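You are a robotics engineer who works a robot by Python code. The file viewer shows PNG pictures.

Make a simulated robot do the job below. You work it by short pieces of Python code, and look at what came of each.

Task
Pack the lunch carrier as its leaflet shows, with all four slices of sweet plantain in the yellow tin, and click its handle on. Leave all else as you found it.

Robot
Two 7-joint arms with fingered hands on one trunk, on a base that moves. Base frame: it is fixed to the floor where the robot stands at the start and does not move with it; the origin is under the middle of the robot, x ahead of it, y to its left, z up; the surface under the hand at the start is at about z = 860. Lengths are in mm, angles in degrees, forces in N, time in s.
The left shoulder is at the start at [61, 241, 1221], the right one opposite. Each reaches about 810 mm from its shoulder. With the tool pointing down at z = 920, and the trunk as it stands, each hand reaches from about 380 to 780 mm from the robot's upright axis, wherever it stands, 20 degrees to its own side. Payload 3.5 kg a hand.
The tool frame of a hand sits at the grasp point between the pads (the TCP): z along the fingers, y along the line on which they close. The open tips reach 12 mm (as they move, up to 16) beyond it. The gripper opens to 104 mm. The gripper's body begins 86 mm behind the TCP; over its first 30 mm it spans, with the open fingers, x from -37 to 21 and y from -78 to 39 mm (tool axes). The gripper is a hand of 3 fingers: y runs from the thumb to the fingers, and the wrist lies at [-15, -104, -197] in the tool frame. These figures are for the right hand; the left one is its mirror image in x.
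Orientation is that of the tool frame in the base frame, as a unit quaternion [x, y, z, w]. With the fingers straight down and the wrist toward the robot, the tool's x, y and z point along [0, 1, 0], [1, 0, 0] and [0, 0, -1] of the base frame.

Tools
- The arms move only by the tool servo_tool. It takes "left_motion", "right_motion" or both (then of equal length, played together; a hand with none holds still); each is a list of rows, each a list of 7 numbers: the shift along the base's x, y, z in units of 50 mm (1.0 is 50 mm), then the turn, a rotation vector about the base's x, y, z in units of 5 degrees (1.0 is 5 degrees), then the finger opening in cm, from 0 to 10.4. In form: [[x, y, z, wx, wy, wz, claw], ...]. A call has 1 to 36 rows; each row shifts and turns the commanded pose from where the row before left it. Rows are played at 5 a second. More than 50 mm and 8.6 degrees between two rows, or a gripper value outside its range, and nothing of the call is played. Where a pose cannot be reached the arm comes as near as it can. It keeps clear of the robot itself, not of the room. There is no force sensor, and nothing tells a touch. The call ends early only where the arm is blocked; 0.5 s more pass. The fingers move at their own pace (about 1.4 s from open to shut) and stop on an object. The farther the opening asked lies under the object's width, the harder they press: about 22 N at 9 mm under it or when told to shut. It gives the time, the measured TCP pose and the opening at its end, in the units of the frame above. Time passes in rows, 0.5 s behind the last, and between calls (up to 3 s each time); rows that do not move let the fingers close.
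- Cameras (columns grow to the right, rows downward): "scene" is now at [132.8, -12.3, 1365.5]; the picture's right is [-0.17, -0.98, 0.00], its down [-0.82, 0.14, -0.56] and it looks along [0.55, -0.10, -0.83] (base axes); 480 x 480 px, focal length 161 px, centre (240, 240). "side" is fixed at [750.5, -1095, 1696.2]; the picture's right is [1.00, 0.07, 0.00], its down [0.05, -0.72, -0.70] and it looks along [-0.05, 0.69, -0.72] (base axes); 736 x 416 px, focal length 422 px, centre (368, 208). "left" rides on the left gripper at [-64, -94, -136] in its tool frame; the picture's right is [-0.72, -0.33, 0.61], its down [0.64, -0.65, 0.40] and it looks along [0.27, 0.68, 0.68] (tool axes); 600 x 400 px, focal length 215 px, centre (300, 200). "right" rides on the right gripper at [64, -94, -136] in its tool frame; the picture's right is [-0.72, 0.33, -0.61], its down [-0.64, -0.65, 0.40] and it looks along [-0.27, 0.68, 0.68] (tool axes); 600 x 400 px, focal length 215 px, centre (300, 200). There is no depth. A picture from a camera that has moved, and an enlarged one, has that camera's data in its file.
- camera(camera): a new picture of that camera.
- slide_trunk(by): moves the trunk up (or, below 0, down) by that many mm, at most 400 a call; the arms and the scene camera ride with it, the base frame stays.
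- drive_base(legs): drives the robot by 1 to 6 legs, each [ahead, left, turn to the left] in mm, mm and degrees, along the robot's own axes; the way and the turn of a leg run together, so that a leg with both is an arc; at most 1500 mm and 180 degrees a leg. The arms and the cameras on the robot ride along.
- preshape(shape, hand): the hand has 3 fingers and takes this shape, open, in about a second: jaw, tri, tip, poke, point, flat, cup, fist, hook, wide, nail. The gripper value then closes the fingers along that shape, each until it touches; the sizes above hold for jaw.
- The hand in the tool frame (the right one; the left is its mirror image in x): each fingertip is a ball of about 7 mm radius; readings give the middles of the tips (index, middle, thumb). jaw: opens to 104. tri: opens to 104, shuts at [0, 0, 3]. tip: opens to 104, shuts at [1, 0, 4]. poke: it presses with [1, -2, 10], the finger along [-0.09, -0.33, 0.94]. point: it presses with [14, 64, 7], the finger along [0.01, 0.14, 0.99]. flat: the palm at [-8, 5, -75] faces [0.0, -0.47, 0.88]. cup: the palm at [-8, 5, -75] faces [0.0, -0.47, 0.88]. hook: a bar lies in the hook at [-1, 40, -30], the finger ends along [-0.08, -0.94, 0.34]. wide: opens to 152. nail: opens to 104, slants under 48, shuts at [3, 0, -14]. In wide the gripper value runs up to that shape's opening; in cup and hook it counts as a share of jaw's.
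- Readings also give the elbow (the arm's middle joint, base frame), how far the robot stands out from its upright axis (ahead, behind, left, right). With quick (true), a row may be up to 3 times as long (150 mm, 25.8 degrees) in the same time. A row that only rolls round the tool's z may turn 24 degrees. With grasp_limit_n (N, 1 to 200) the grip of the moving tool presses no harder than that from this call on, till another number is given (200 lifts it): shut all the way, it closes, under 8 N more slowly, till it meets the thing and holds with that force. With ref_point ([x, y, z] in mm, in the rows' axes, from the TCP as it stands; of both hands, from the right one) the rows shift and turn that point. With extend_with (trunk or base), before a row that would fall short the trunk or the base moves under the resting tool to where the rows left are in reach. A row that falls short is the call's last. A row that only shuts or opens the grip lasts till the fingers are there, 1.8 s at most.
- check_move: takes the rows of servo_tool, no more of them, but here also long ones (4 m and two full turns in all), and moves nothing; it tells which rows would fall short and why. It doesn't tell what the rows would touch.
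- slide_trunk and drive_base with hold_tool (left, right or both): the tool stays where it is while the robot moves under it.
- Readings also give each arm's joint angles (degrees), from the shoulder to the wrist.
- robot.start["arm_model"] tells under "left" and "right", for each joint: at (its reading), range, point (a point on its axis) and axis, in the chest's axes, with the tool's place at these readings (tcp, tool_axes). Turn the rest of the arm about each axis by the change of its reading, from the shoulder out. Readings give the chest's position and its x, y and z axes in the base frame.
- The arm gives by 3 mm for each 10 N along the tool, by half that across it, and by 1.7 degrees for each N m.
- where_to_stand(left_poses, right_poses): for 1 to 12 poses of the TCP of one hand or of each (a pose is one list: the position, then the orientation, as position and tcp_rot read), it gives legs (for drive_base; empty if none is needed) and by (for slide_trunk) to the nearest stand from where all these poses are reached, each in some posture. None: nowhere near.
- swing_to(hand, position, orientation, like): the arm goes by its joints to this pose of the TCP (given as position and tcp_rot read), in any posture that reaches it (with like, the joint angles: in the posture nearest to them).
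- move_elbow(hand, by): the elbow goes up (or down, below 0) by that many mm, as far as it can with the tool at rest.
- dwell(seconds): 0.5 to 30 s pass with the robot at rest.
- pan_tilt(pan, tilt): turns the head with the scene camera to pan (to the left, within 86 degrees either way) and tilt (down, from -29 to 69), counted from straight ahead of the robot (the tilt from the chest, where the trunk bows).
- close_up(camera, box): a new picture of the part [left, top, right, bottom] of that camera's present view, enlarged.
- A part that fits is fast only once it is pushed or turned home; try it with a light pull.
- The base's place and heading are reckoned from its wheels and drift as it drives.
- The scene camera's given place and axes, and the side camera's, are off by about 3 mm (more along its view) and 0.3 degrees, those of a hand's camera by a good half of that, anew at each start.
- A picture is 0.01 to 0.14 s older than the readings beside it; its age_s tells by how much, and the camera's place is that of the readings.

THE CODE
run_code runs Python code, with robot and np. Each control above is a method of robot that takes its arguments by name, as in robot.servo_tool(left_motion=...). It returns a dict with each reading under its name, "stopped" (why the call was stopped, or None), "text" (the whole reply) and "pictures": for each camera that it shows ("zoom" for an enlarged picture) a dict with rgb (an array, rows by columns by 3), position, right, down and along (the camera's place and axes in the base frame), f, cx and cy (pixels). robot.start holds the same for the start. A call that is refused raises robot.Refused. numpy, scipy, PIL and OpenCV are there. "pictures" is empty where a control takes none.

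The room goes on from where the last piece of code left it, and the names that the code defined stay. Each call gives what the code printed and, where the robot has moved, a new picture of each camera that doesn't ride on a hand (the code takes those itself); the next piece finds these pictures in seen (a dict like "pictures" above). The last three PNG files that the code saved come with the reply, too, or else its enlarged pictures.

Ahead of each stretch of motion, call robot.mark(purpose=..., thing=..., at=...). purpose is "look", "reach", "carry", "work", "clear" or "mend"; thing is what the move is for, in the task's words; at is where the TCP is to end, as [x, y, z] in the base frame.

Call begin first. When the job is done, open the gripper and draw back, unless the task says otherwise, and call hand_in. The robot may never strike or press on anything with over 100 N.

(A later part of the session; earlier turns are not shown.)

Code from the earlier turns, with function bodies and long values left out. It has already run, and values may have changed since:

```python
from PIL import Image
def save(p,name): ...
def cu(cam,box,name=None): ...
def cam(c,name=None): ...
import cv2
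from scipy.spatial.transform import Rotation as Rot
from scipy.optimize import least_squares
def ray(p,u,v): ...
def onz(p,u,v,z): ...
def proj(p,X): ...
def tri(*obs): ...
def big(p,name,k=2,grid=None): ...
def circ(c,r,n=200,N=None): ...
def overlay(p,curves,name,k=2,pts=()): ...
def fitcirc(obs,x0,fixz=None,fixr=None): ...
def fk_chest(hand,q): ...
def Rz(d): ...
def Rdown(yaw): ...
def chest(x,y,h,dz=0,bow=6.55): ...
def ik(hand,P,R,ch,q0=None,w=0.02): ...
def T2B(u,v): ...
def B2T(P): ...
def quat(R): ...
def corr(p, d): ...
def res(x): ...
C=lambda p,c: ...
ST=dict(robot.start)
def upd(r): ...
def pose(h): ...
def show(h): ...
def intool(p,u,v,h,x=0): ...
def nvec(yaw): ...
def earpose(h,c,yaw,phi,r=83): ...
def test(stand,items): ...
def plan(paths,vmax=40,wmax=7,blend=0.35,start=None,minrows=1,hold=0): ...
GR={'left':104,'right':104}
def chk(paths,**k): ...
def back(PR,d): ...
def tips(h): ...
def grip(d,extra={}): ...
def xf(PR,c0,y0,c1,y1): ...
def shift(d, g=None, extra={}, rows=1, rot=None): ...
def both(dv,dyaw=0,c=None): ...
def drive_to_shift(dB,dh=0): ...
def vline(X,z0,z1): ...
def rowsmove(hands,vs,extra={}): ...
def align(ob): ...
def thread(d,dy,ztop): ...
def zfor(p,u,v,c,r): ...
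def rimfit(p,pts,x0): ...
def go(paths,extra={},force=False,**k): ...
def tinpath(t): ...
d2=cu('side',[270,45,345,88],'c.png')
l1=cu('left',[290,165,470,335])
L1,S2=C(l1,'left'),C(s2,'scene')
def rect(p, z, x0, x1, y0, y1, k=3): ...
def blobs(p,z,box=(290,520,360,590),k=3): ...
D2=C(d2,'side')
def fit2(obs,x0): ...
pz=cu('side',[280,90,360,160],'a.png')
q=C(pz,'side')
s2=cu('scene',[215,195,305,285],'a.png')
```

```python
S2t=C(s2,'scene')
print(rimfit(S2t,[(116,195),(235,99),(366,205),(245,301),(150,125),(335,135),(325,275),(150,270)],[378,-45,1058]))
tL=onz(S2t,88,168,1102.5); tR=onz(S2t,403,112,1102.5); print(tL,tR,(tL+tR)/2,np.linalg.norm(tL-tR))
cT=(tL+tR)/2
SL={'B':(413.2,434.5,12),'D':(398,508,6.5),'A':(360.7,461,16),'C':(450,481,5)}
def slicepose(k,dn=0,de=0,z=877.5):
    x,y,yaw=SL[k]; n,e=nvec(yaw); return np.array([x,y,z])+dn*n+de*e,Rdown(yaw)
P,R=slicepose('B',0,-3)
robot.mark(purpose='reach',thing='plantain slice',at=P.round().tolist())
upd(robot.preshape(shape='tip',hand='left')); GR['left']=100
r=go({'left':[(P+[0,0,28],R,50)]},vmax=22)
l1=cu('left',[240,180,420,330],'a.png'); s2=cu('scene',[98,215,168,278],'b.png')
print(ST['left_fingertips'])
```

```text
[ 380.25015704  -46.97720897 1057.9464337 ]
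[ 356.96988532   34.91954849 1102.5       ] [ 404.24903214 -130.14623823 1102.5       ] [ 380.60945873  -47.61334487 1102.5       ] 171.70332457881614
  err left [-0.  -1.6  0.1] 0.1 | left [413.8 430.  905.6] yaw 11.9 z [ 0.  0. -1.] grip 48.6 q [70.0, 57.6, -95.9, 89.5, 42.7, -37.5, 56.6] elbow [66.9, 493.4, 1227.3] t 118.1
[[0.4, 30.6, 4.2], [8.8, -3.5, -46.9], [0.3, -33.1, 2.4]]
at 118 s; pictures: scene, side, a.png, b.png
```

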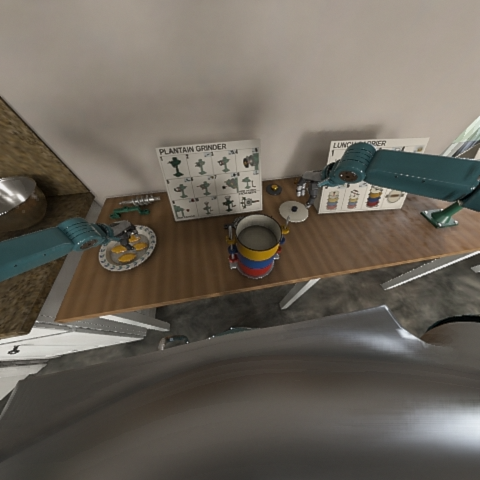

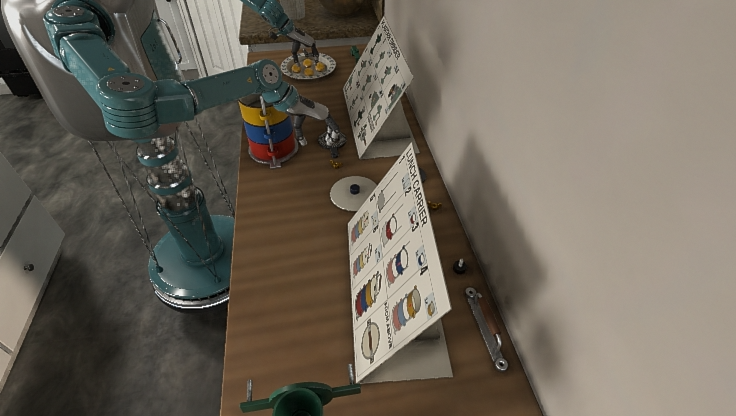

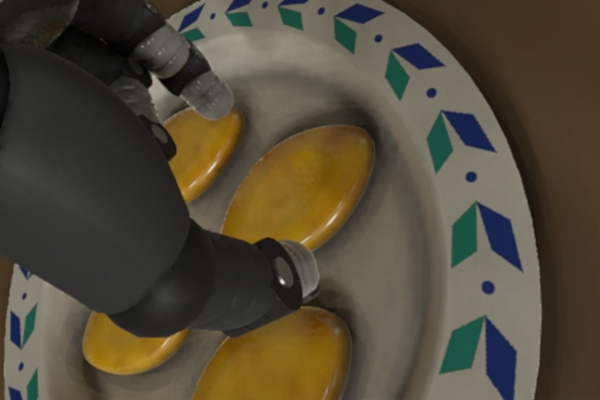

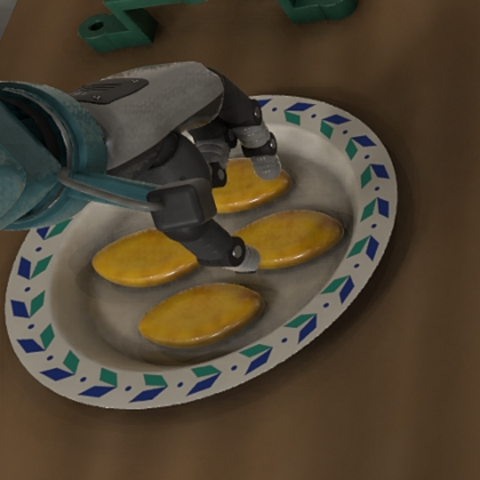

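```python
L1=C(l1,'left')
def landing(p,P,R,z=874,name='a.png',half=32):
    cur=[circ([*(P+R@np.array([0,s*half,0]))[:2],z],7.5,30) for s in(-1,1)]
    im,xs,ys=rect(p,z,320,500,380,560,k=4)
    for c in cur:
        for X in c: cv2.circle(im,(int((560-X[1])*4),int((500-X[0])*4)),1,(0,255,0),-1)
    cv2.drawMarker(im,(int((560-P[1])*4),int((500-P[0])*4)),(255,0,255),cv2.MARKER_CROSS,12,1)
    Image.fromarray(im).save(name)
Pn,Rn=pose('left'); landing(L1,Pn,Rn,875)
```

```text
at 118 s; pictures: a.png
```

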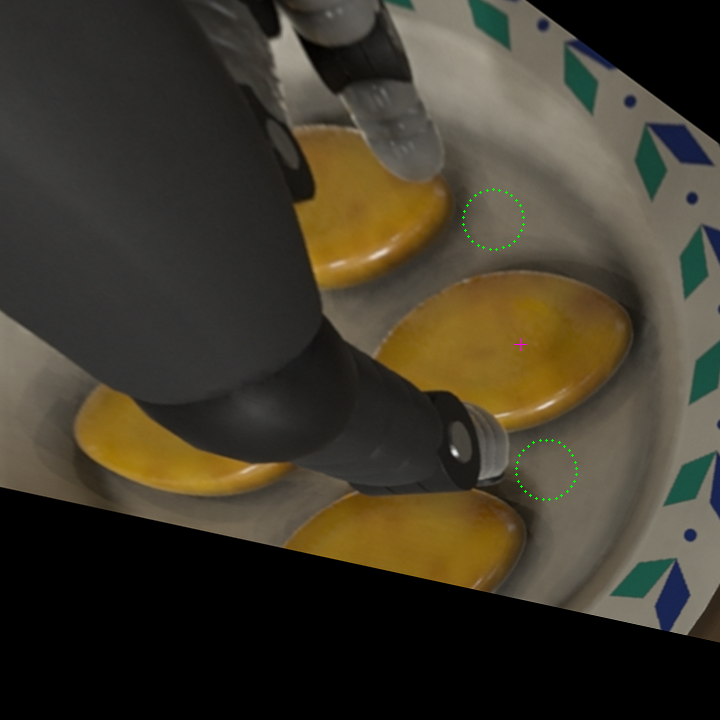

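```python
r=go({'left':[(np.array([412.6,432.0,877.5]),Rdown(12),50)]},vmax=12)
l1=cu('left',[240,180,420,330],'a.png')
grip({'left':0},dict(grasp_limit_n=6))
l2=cu('left',[240,180,420,330],'b.png')
robot.mark(purpose='carry',thing='plantain slice',at=[398,-42,1012])
r=rowsmove(['left'],[[0,0,6],[0,0,12],[0,0,16]])
l3=cu('left',[240,180,420,330],'c.png')
```

```text
err left [-0.6  0.7 -0.1] 0.0 | left [412.  432.7 877.4] yaw 12.0 z [ 0.  0. -1.] grip 48.6 q [66.3, 55.6, -95.6, 85.4, 39.8, -34.2, 58.1] elbow [72.7, 487.8, 1214.1] t 119.2
left [412.  431.5 880.1] yaw 11.9 z [ 0.003  0.    -1.   ] grip 26.0 q [66.6, 55.8, -95.5, 85.7, 39.9, -34.3, 58.0] elbow [71.2, 486.8, 1218.4] t 120.9
   tips [[-0.9, 18.4, 3.7], [9.0, -3.8, -51.7], [-0.3, -17.1, 2.1]]
left [412.  433.  910.6] yaw 11.9 z [ 0.  0. -1.] grip 11.0 q [71.4, 58.4, -97.1, 90.4, 43.2, -37.6, 56.7] elbow [64.7, 496.1, 1236.1] t 122.0
at 122 s; pictures: scene, side, a.png, b.png, c.png
```

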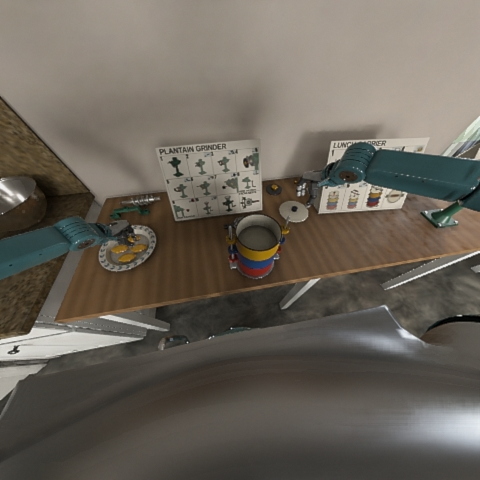

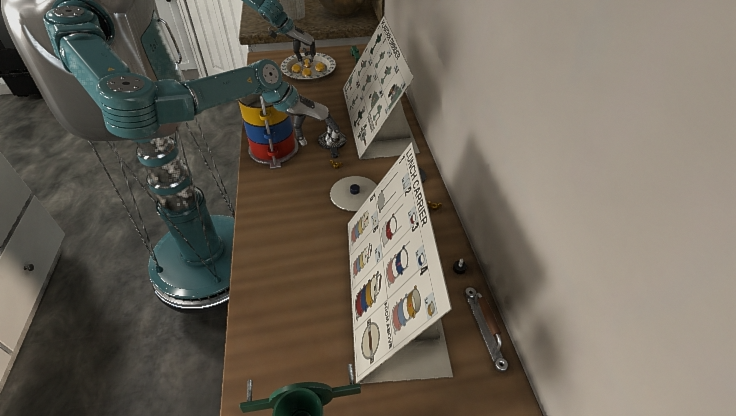

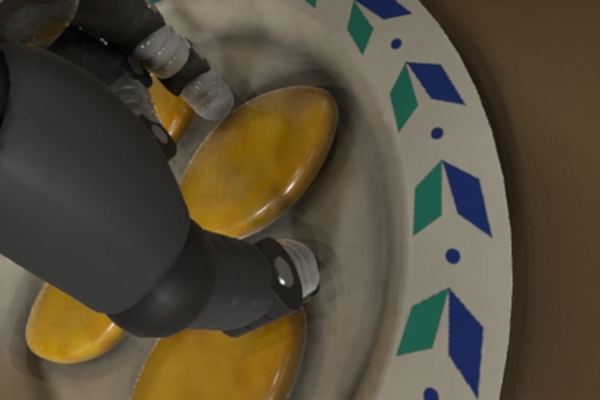

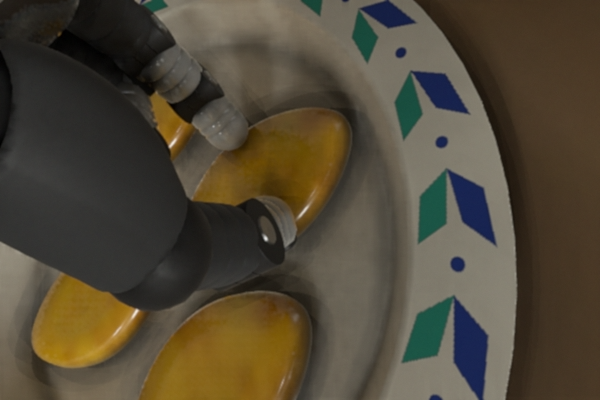

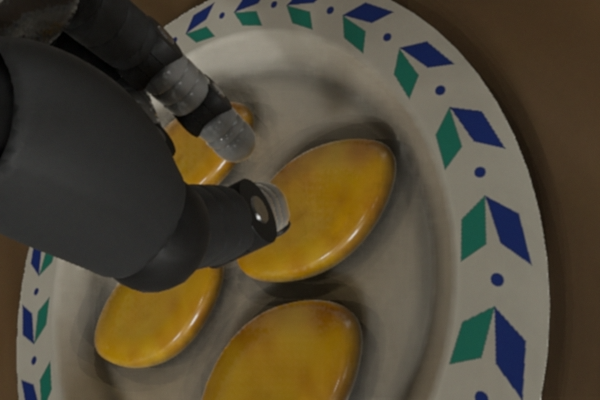

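```python
LA=L1; LB=C(l1,'left'); LC=C(l3,'left'); LD=C(l2,'left')
def ncc(a,b):
    a=a.astype(float).reshape(-1,3); b=b.astype(float).reshape(-1,3); a-=a.mean(0); b-=b.mean(0); return (a*b).sum()/np.sqrt((a*a).sum()*(b*b).sum())
for nm,(p,q_,box) in {'B right half':(LA,LB,(400,440,398,432)),'rim':(LA,LB,(380,430,366,384)),'D end':(LB,LC,(385,420,520,545)),'A':(LD,LC,(355,385,425,460))}.items():
    zs=np.arange(858,892,1.0); s=[ncc(rect(p,z,*box)[0],rect(q_,z,*box)[0]) for z in zs]; print(nm,zs[int(np.argmax(s))],round(max(s),3))
Pn,Rn=pose('left'); landing(LC,Pn,Rn,870)
d2=cu('side',[285,50,335,80],'b.png')
```

```text
B right half 876.0 0.855
rim 886.0 0.786
D end 879.0 0.782
A 866.0 0.952
at 122 s; pictures: a.png, b.png
```

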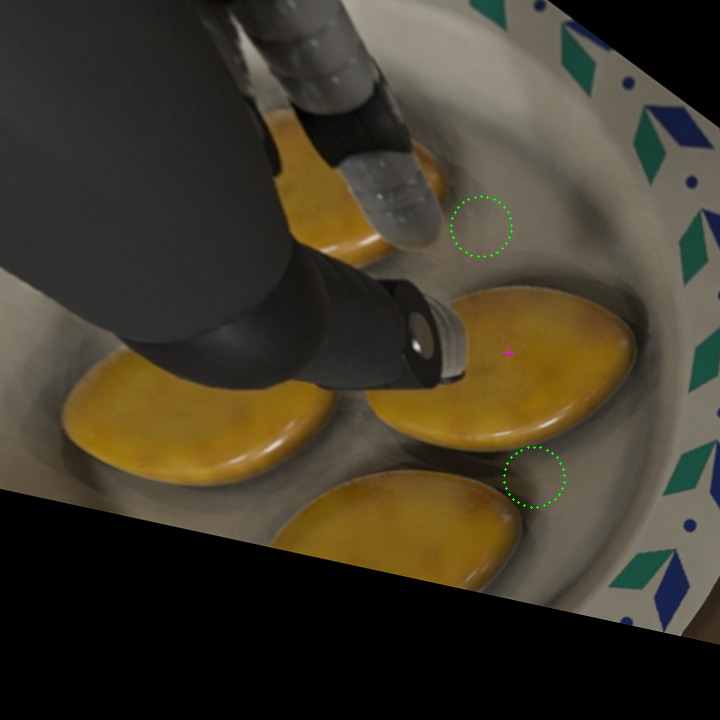

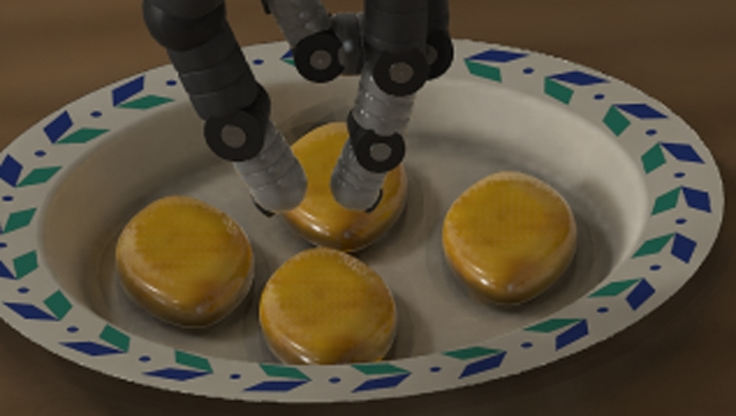

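```python
def Rpitch(yaw,p):
    n,e=nvec(yaw); return Rot.from_rotvec(-e*np.radians(p)).as_matrix()@Rdown(yaw)
print(Rpitch(0,1.7)@np.array([0,30,4]),Rpitch(0,1.7)@np.array([0,-30,2.3]))
Pg=np.array([409.0,430.5,873.0]); Rg=Rpitch(11,1.7)
robot.mark(purpose='mend',thing='plantain slice',at=Pg.round().tolist())
r=go({'left':[(Pg+[0,0,27],Rg,50),(Pg+[0,0,22],Rg,50)]},vmax=4)
r=go({'left':[(Pg,Rg,50)]},vmax=8)
l1=cu('left',[240,180,420,330],'a.png'); d2=cu('side',[285,45,335,80],'b.png'); print(ST['left_fingertips'])
```

```text
[30.10546078  0.         -3.10825212] [-29.91856344   0.          -3.188975  ]
  err left [0.3 0.2 0.5] 0.4 | left [409.3 430.7 895.5] yaw 11.3 z [ 0.03   0.002 -1.   ] grip 48.5 q [68.1, 58.3, -96.2, 90.0, 38.0, -35.0, 60.1] elbow [61.9, 492.3, 1224.4] t 123.9
  err left [1.  0.4 0.7] 0.4 | left [410.  430.9 873.7] yaw 11.0 z [ 0.026  0.012 -1.   ] grip 48.5 q [65.3, 56.2, -95.8, 86.6, 35.2, -33.0, 61.2] elbow [68.2, 489.0, 1210.9] t 125.3
[[-0.1, 31.7, 5.1], [9.0, -2.1, -46.9], [0.5, -32.8, 3.3]]
at 125 s; pictures: scene, side, a.png, b.png
```

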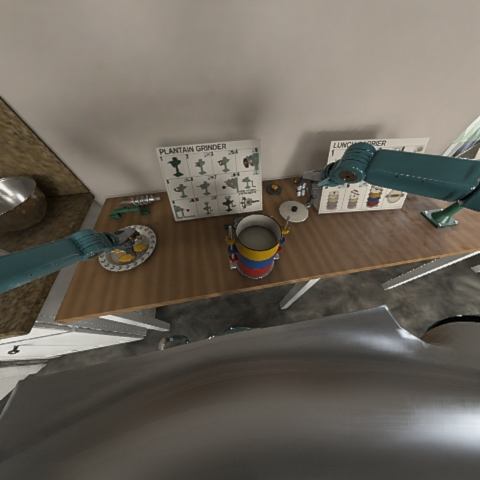

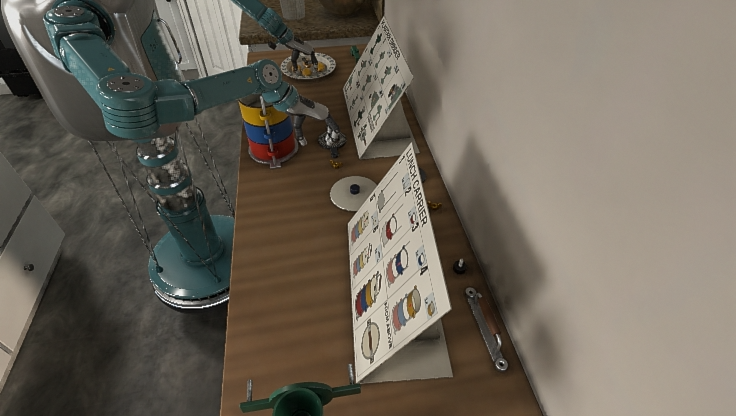

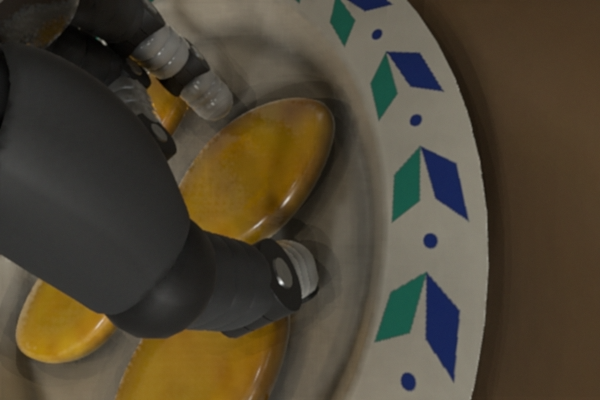

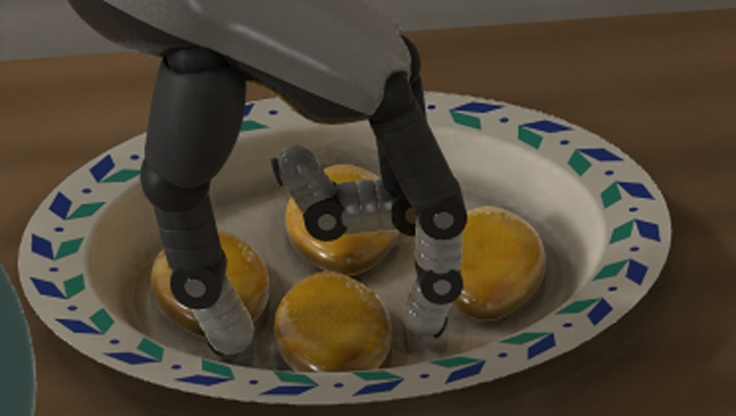

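```python
r=rowsmove(['left'],[[0,0,-3]]); print(ST['left_fingertips'])
l1=cu('left',[240,180,420,330],'a.png'); d2=cu('side',[285,45,335,80],'b.png')
```

```text
left [410.4 430.9 873.5] yaw 11.0 z [ 0.026  0.01  -1.   ] grip 48.9 q [65.2, 56.1, -95.8, 86.4, 35.3, -32.8, 61.1] elbow [67.8, 488.8, 1211.6] t 125.6
[[-0.1, 31.7, 5.1], [9.0, -2.1, -46.9], [0.5, -32.8, 3.3]]
at 126 s; pictures: scene, side, a.png, b.png
```

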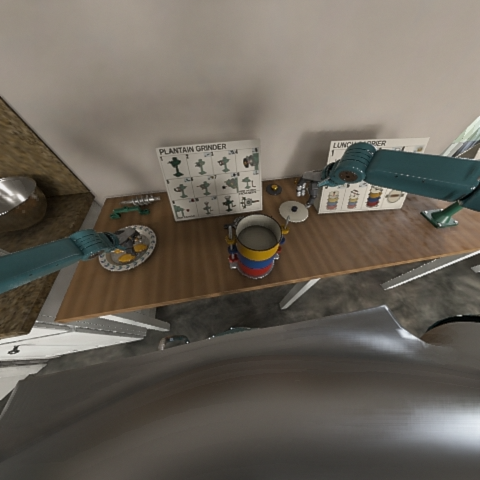

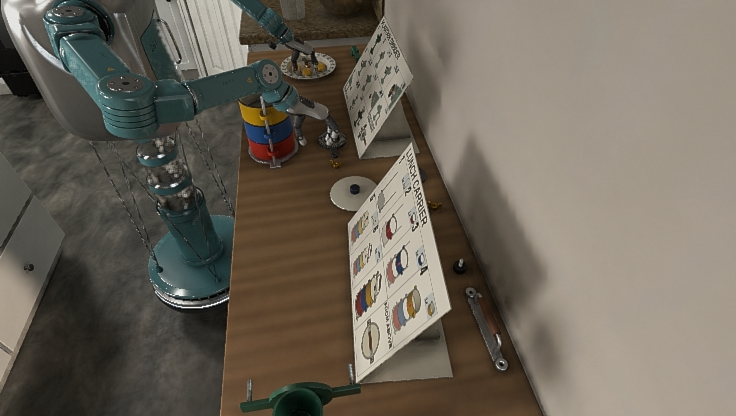

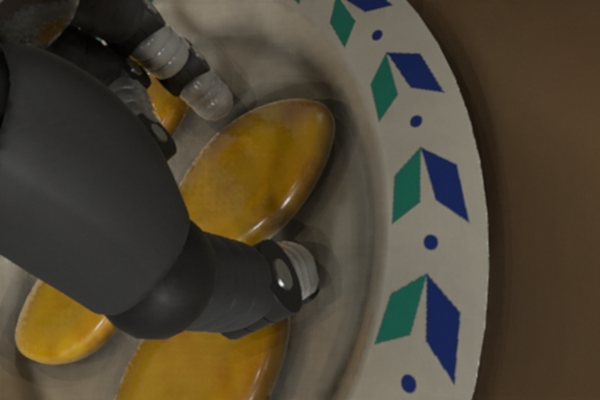

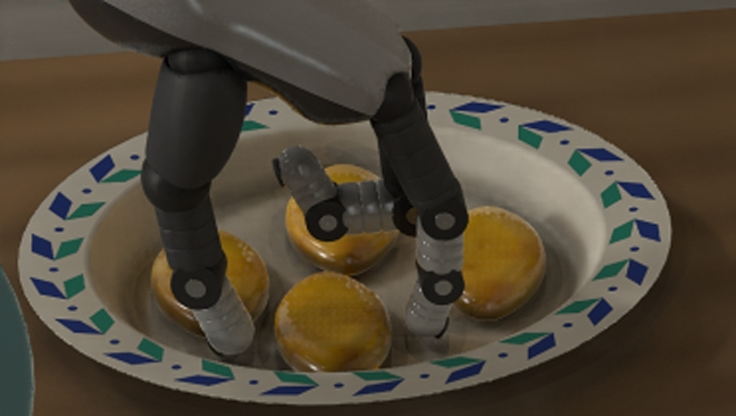

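```python
r=upd(robot.servo_tool(left_motion=[[0,0,2.0/50,0,0,0,4.6],[0,0,0,0,0,0,0]],grasp_limit_n=6)); GR['left']=0; show('left'); print(ST['left_fingertips'])
l1=cu('left',[240,180,420,330],'a.png'); d2=cu('side',[285,45,335,80],'b.png')
```

```text
left [408.5 430.3 873.6] yaw 11.0 z [ 0.026  0.01  -1.   ] grip 34.0 q [65.2, 56.3, -95.7, 86.7, 35.2, -33.0, 61.2] elbow [68.7, 486.9, 1211.5] t 126.9
[[0.1, 22.3, 3.8], [9.5, -2.6, -57.0], [-0.4, -23.6, 3.7]]
at 127 s; pictures: scene, side, a.png, b.png
```

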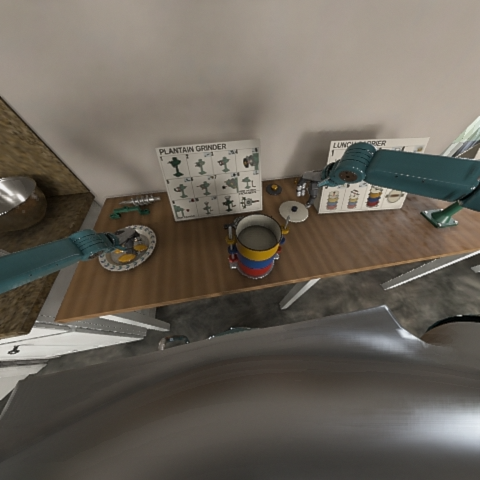

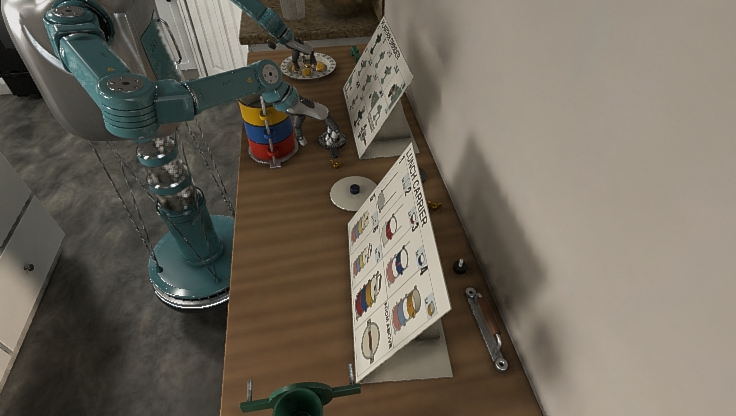

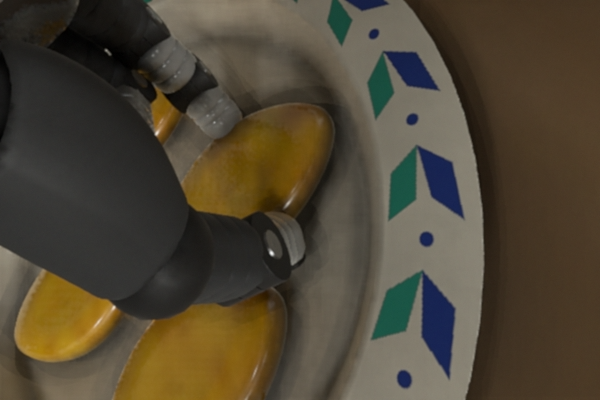

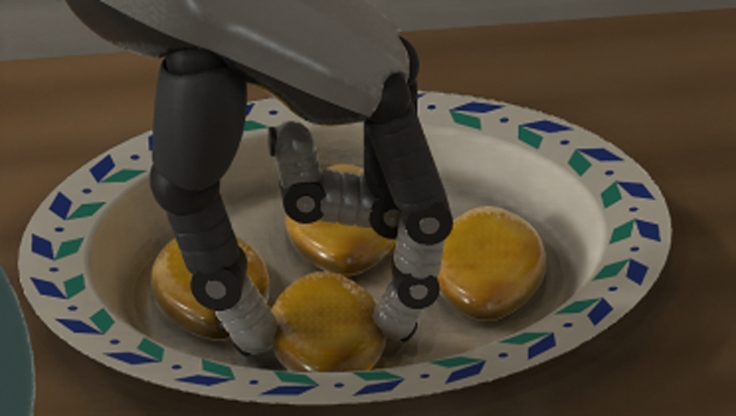

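```python
robot.mark(purpose='carry',thing='plantain slice',at=[394,-43,1012])
r=rowsmove(['left'],[[0,0,6],[0,0,9],[0,0,14]]); print(ST['left_fingertips'])
l1=cu('left',[240,180,420,330],'a.png'); d2=cu('side',[285,45,335,80],'b.png')
```

```text
left [406.6 430.  900.6] yaw 11.0 z [ 0.026  0.012 -1.   ] grip 20.8 q [68.0, 58.8, -95.1, 91.2, 38.2, -36.2, 58.9] elbow [58.5, 495.3, 1224.2] t 128.0
[[-0.8, 18.9, 4.0], [8.1, -3.7, -47.9], [0.4, -17.7, 3.0]]
at 128 s; pictures: scene, side, a.png, b.png
```

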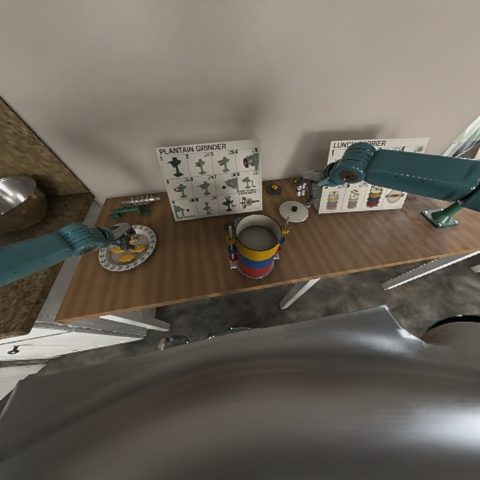

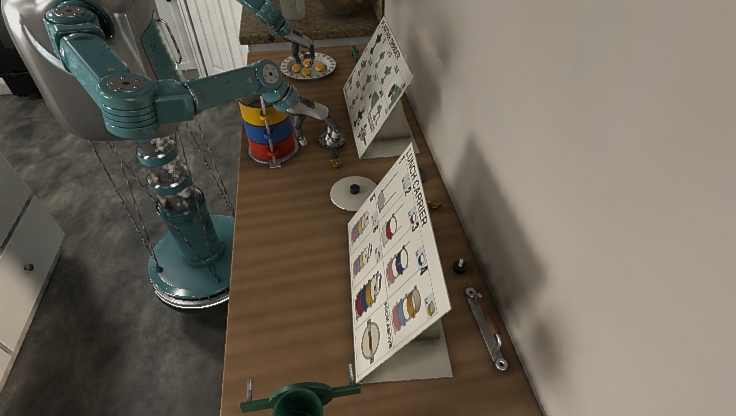

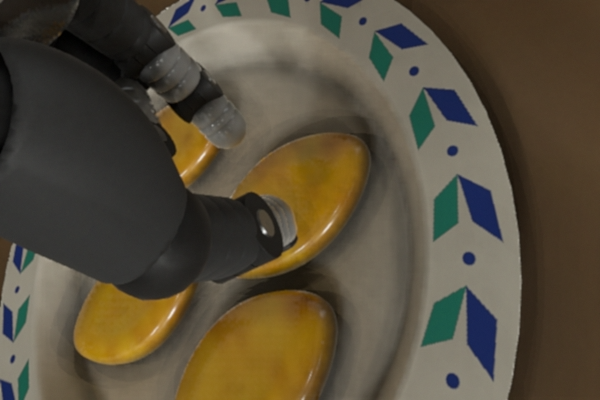

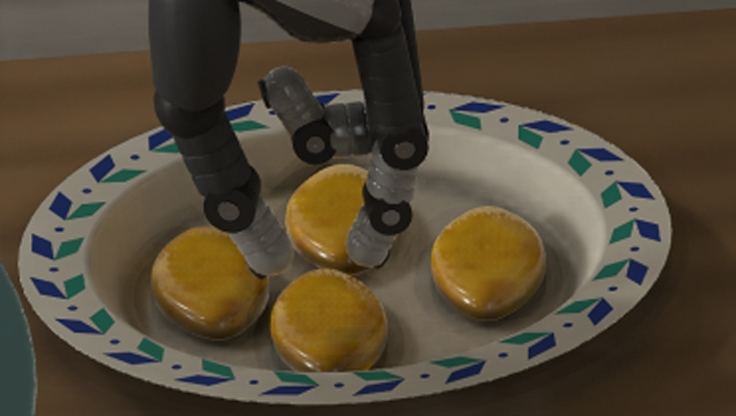

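```python
robot.mark(purpose='mend',thing='plantain slice',at=[407,432,862])
LC=C(l1,'left'); print(blobs(LC,869)[1]); landing(LC,*pose('left'),869,'c.png')
upd(robot.preshape(shape='nail',hand='left')); GR['left']=100
show('left'); print(ST['left_fingertips'])
r=go({'left':[(np.array([407.5,431.5,897]),Rdown(11),47)]},hold=4); print(ST['left_fingertips'])
l1=cu('left',[240,150,420,300],'a.png'); d2=cu('side',[285,45,335,80],'b.png')
```

```text
[(368.2, 459.7, 29.4, 60.1, np.float64(-1.9)), (394.9, 518.4, 27.4, 61.0, np.float64(-14.0)), (408.1, 433.1, 38.1, 55.8, np.float64(12.8))]
left [406.9 430.1 900.5] yaw 11.0 z [ 0.026  0.012 -1.   ] grip 95.9 q [68.0, 58.8, -95.1, 91.1, 38.2, -36.1, 58.9] elbow [58.5, 495.3, 1224.2] t 129.5
[[-0.3, 52.0, 4.1], [9.8, -2.8, -46.9], [-0.6, -55.8, 2.6]]
  err left [1.4 0.6 2. ] 0.2 | left [408.9 432.1 899. ] yaw 10.9 z [ 0.002 -0.001 -1.   ] grip 48.4 q [68.9, 58.0, -95.9, 89.3, 42.2, -35.8, 55.9] elbow [62.1, 493.1, 1227.5] t 131.0
[[-0.9, 31.1, -13.0], [9.8, -2.8, -46.9], [-1.0, -32.2, -14.3]]
at 131 s; pictures: scene, side, c.png, a.png, b.png
```

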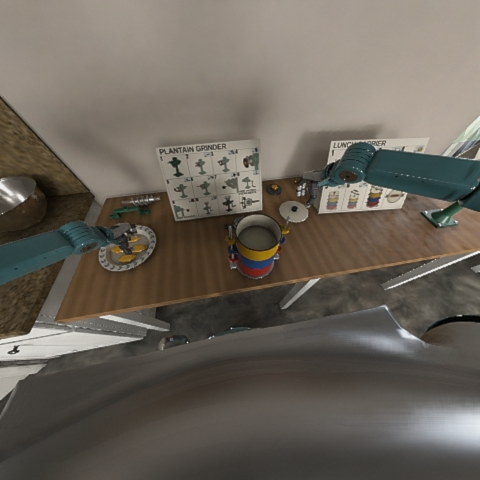

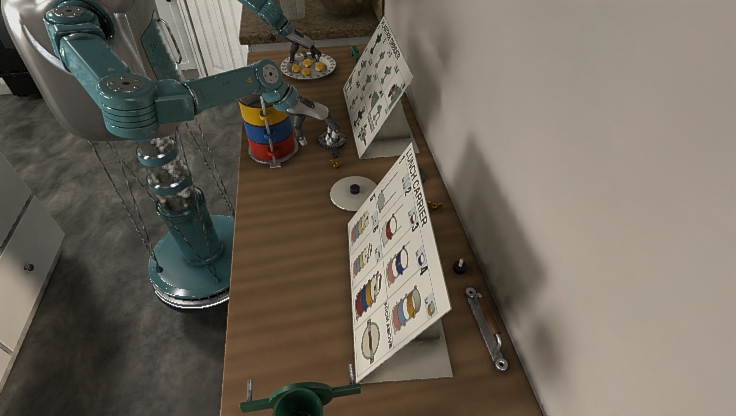

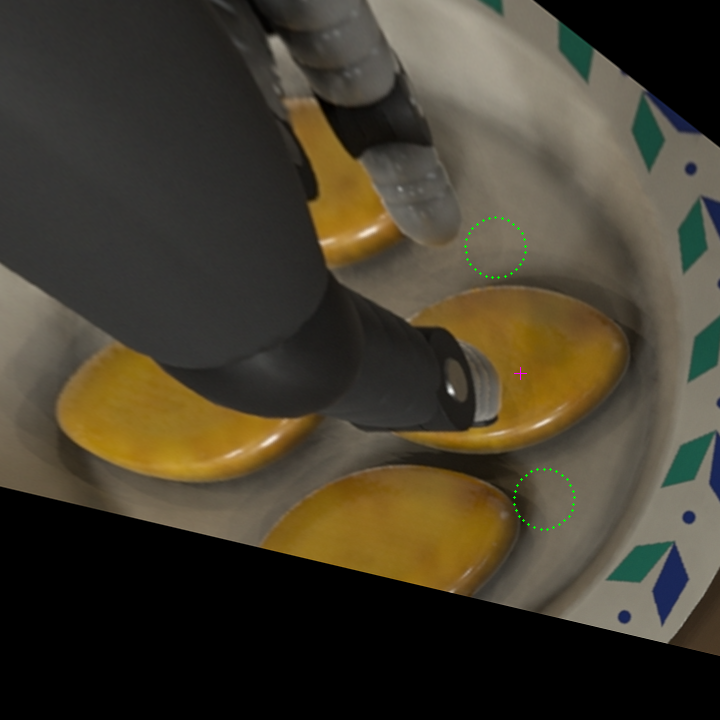

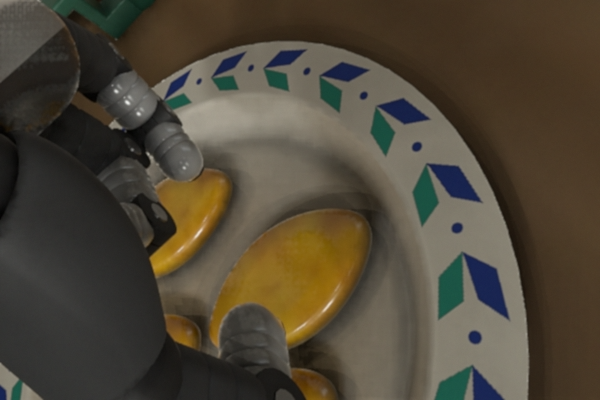

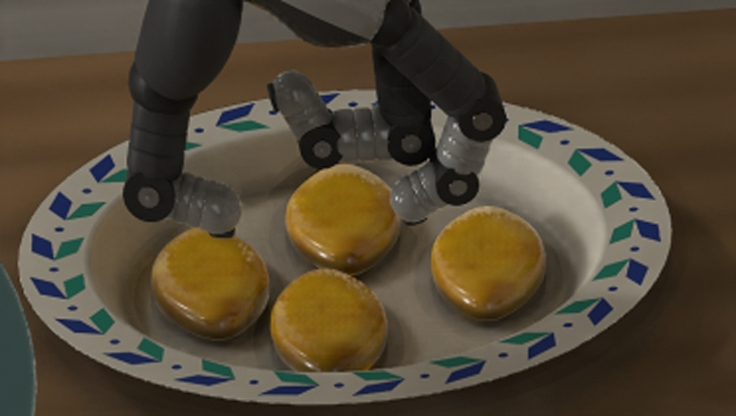

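```python
Pg=np.array([409.0,429.0,856.5]); Rg=Rpitch(12,1.0)
r=go({'left':[(Pg+[0,0,16],Rg,47),(Pg,Rg,47)]},vmax=9,hold=1); print(ST['left_fingertips'])
l1=cu('left',[240,150,420,300],'a.png'); d2=cu('side',[285,45,335,80],'b.png')
```

```text
err left [ 1.  -0.4 -1.6] 0.3 | left [410.  428.6 854.9] yaw 12.2 z [ 0.016  0.    -1.   ] grip 47.8 q [64.1, 54.2, -96.5, 83.6, 34.3, -31.9, 63.5] elbow [75.1, 484.6, 1203.5] t 133.1
[[-1.0, 31.2, -13.7], [9.8, -2.8, -46.9], [0.5, -30.9, -13.6]]
at 133 s; pictures: scene, side, a.png, b.png
```

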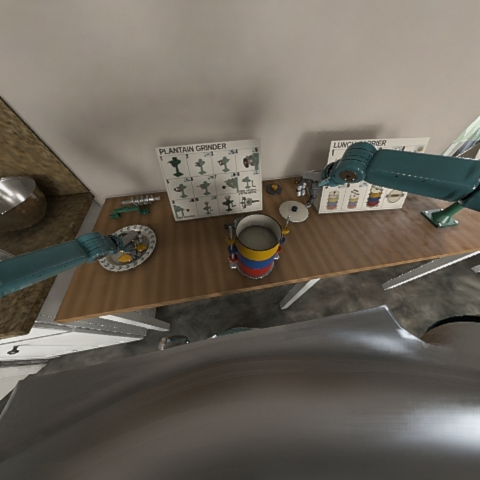

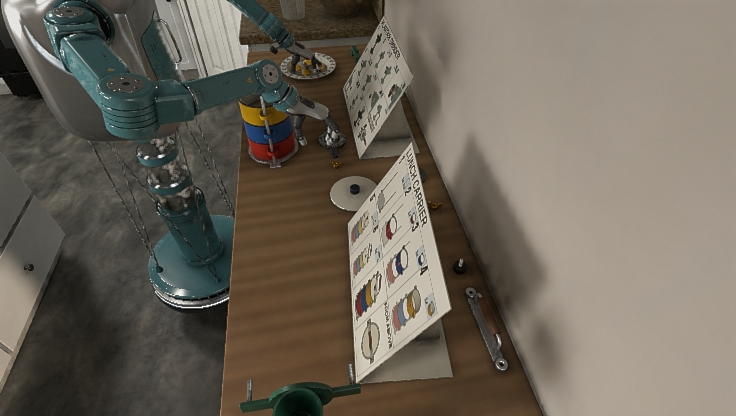

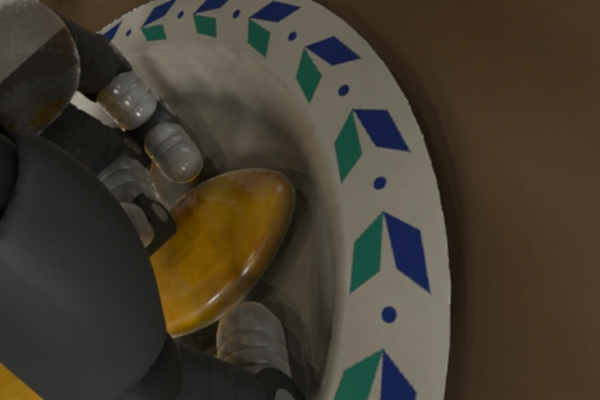

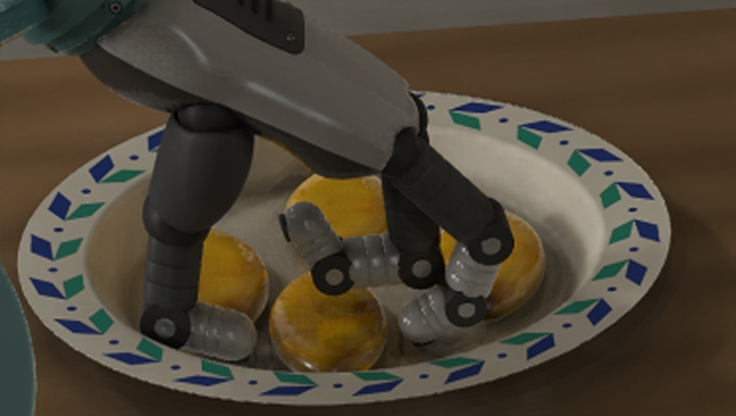

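```python
r=upd(robot.servo_tool(left_motion=[[0,0,0,0,0,0,0]]*3,grasp_limit_n=5)); GR['left']=0; show('left'); print(ST['left_fingertips'])
d2=cu('side',[285,45,335,80],'a.png')
robot.mark(purpose='carry',thing='plantain slice',at=[394,-43,1012])
r=rowsmove(['left'],[[0,0,6],[0,0,8],[0,0,8],[0,0,8]]); print(ST['left_fingertips'])
l1=cu('left',[240,150,420,300],'b.png'); d2=cu('side',[285,45,335,80],'c.png')
```

```text
left [409.7 428.5 855.1] yaw 12.2 z [ 0.017 -0.001 -1.   ] grip 30.4 q [63.9, 54.3, -96.4, 83.8, 33.9, -31.9, 63.8] elbow [73.9, 482.6, 1202.3] t 135.0
[[-2.0, 22.0, -15.3], [8.4, -2.9, -55.0], [-1.6, -24.5, -15.7]]
left [409.2 428.  885.1] yaw 12.2 z [ 0.017 -0.001 -1.   ] grip 30.3 q [67.0, 57.1, -95.8, 88.8, 37.1, -35.3, 61.4] elbow [68.4, 488.7, 1218.8] t 136.3
[[-2.0, 22.0, -15.3], [9.4, -2.9, -55.6], [-1.6, -24.5, -15.7]]
at 136 s; pictures: scene, side, a.png, b.png, c.png
```

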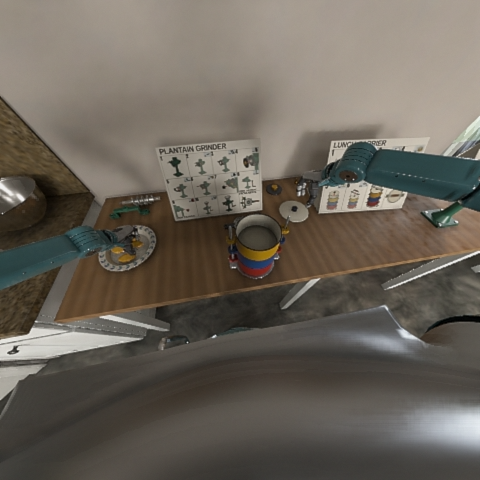

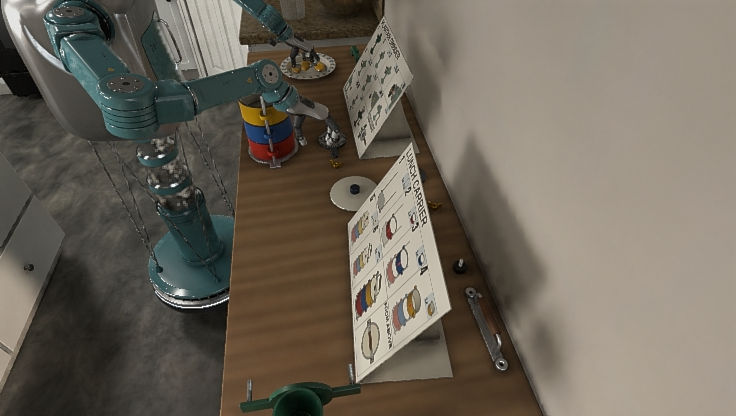

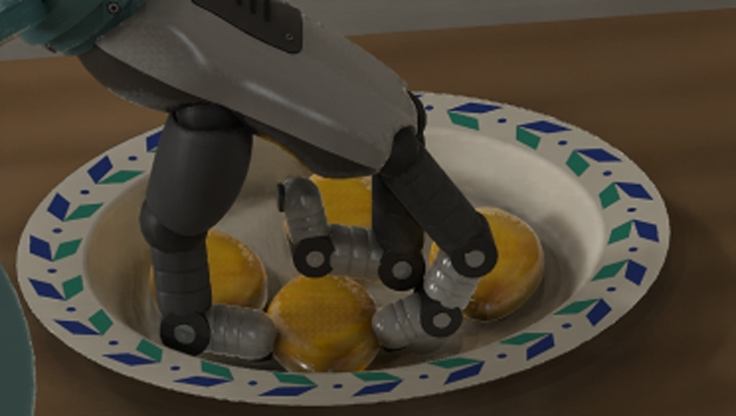

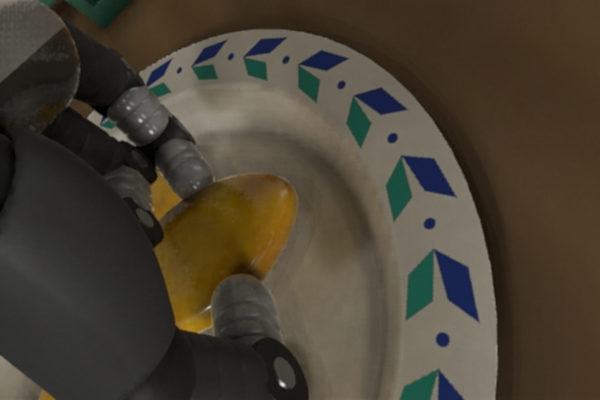

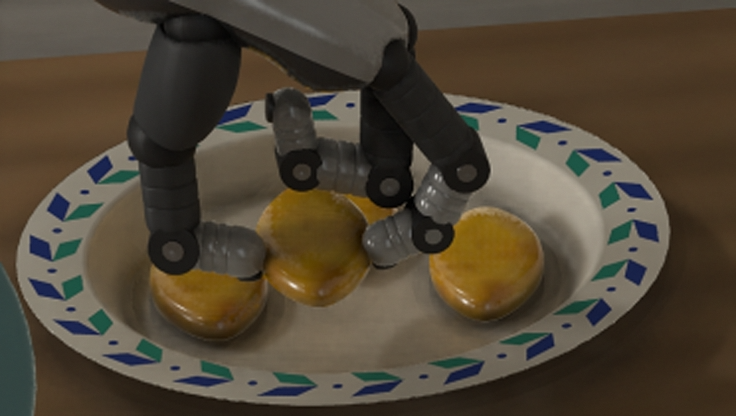

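```python
q=C(d2,'side')
for nm,(u,v,x) in dict(thumbtip=(243,250,0),thumbIP=(173,252,-9),thumbMCP=(152,140,0),idxtip=(385,243,0),DIP=(432,236,-8),PIP=(467,173,-9)).items(): print(nm,intool(q,u,v,'left',x))
n16,e16=nvec(16)
Rt=Rpitch(16,1.0)
cTin=np.array([380.4,-47.3,0])
P0,R0_=pose('left')
def carry_to_tin(zend=1085,off=0):
    P0,R0_=pose('left')
    wp=[(np.array([P0[0]-3,P0[1]-25,P0[2]+60]),R0_,0),(np.array([385,190,1112.]),Rt,0),(np.array([383,20,1122.]),Rt,0),(cTin+[0,0,1112],Rt,0),(cTin+[0,0,zend],Rt,0)]
    return go({'left':wp},vmax=36,blend=0.45)
r=carry_to_tin(1075)
l1=cu('left',[200,100,600,400],'a.png'); s2=cu('scene',[205,165,315,285],'b.png'); d2=cu('side',[215,30,335,150],'c.png')
```

```text
thumbtip [  0.  -31.2 -21.7]
thumbIP [ -9.  -53.3 -27.6]
thumbMCP [  0.  -54.9 -61.4]
idxtip [  0.   14.9 -19.8]
DIP [ -8.   30.4 -24.8]
PIP [ -9.   43.9 -45.7]
  err left [0.3 2.3 0.2] 0.2 | left [ 380.7  -45.  1075.2] yaw 15.8 z [ 0.016  0.008 -1.   ] grip 30.1 q [92.2, -8.6, -94.9, 98.2, 52.0, -98.4, 108.4] elbow [262.0, 218.9, 1296.2] t 140.5
at 140 s; pictures: scene, side, a.png, b.png, c.png
```

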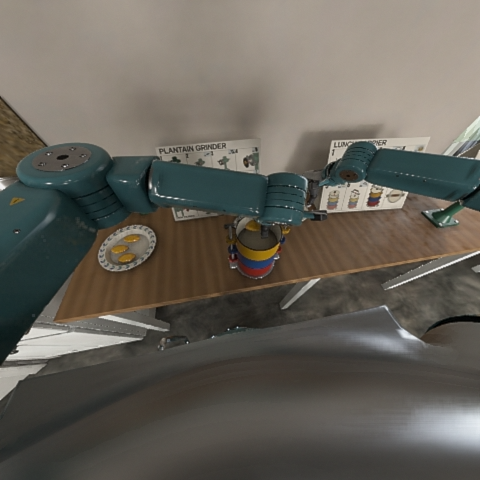

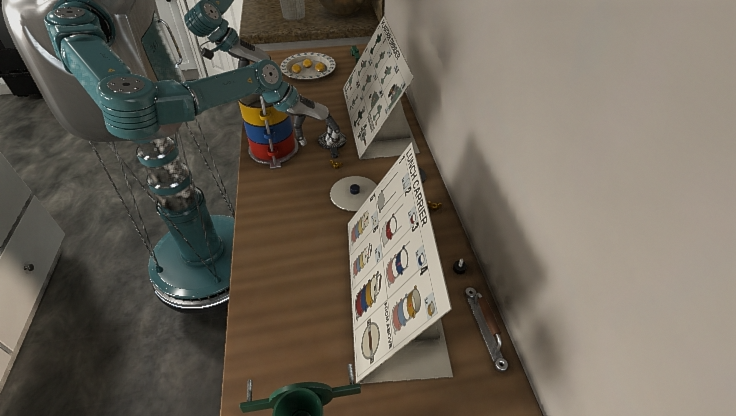

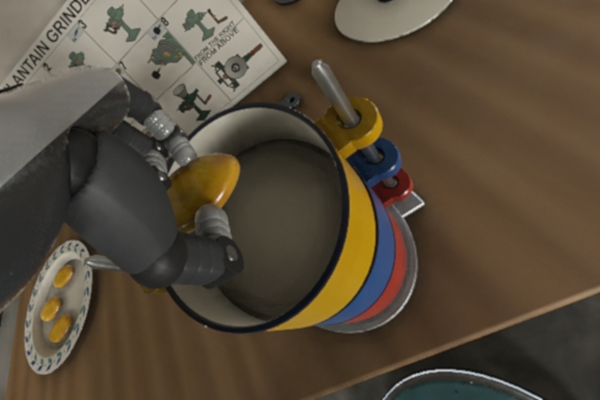

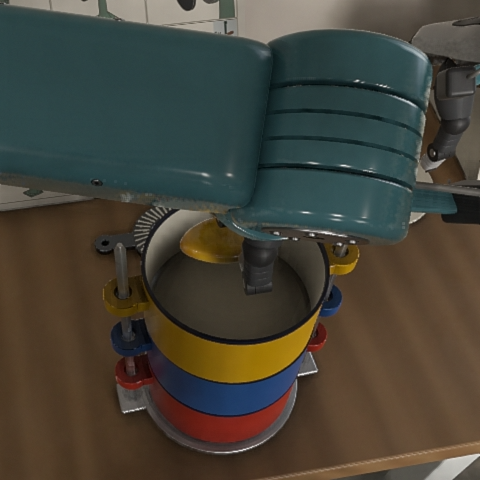

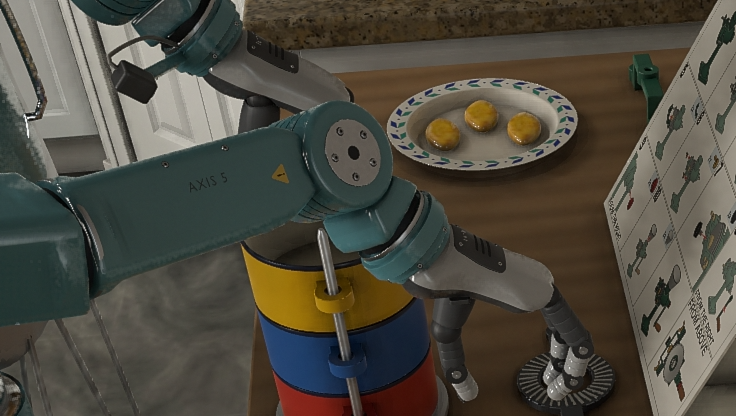

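```python
L1=C(l1,'left')
x=rimfit(L1,[(270,103),(349,205),(245,333),(330,285),(205,125),(185,305),(328,135)],[380,-47,1058]); print(x)
x2,_=fitcirc([(L1,[(270,103),(349,205),(245,333),(330,285),(205,125),(185,305),(328,135)])],[380,-47,1058,71],fixz=1058); print(x2)
```

```text
[ 380.27859644  -45.34233869 1054.53704007]
[ 378.6  -47.4 1058.    69.5]
at 140 s; pictures: none, as the robot has not moved
```

```python
PT_=np.array([379.2,-46.8,0])
r=go({'left':[(PT_+[0,0,1050],Rt,0),(PT_+[0,0,994],Rt,0)]},vmax=20)
l1=cu('left',[150,80,560,400],'a.png')
robot.mark(purpose='clear',thing='plantain slice',at=[379,-47,1110])
grip({'left':42})
l2=cu('left',[150,80,560,400],'b.png')
r=rowsmove(['left'],[[0,0,6],[0,0,14],[0,0,26],[0,0,30]])
l3=cu('left',[150,80,560,400],'c.png')
```

```text
err left [-0.1 -2.6 -0.3] 0.3 | left [379.1 -49.4 993.7] yaw 15.8 z [ 0.015  0.006 -1.   ] grip 30.1 q [73.6, -8.2, -95.2, 93.7, 33.3, -98.9, 102.9] elbow [242.1, 216.2, 1200.8] t 142.1
left [379.3 -49.4 993.7] yaw 15.8 z [ 0.015  0.006 -1.   ] grip 40.9 q [73.6, -8.3, -95.2, 93.7, 33.3, -98.9, 103.0] elbow [242.1, 216.2, 1200.8] t 143.6
   tips [[-0.5, 27.2, -12.8], [9.2, -3.9, -47.8], [-1.3, -28.9, -15.1]]
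left [ 378.   -47.4 1070.2] yaw 15.8 z [ 0.015  0.006 -1.   ] grip 41.0 q [82.6, -8.4, -88.7, 98.2, 42.5, -104.9, 102.3] elbow [255.5, 216.4, 1249.9] t 144.8
at 145 s; pictures: scene, side, a.png, b.png, c.png
```

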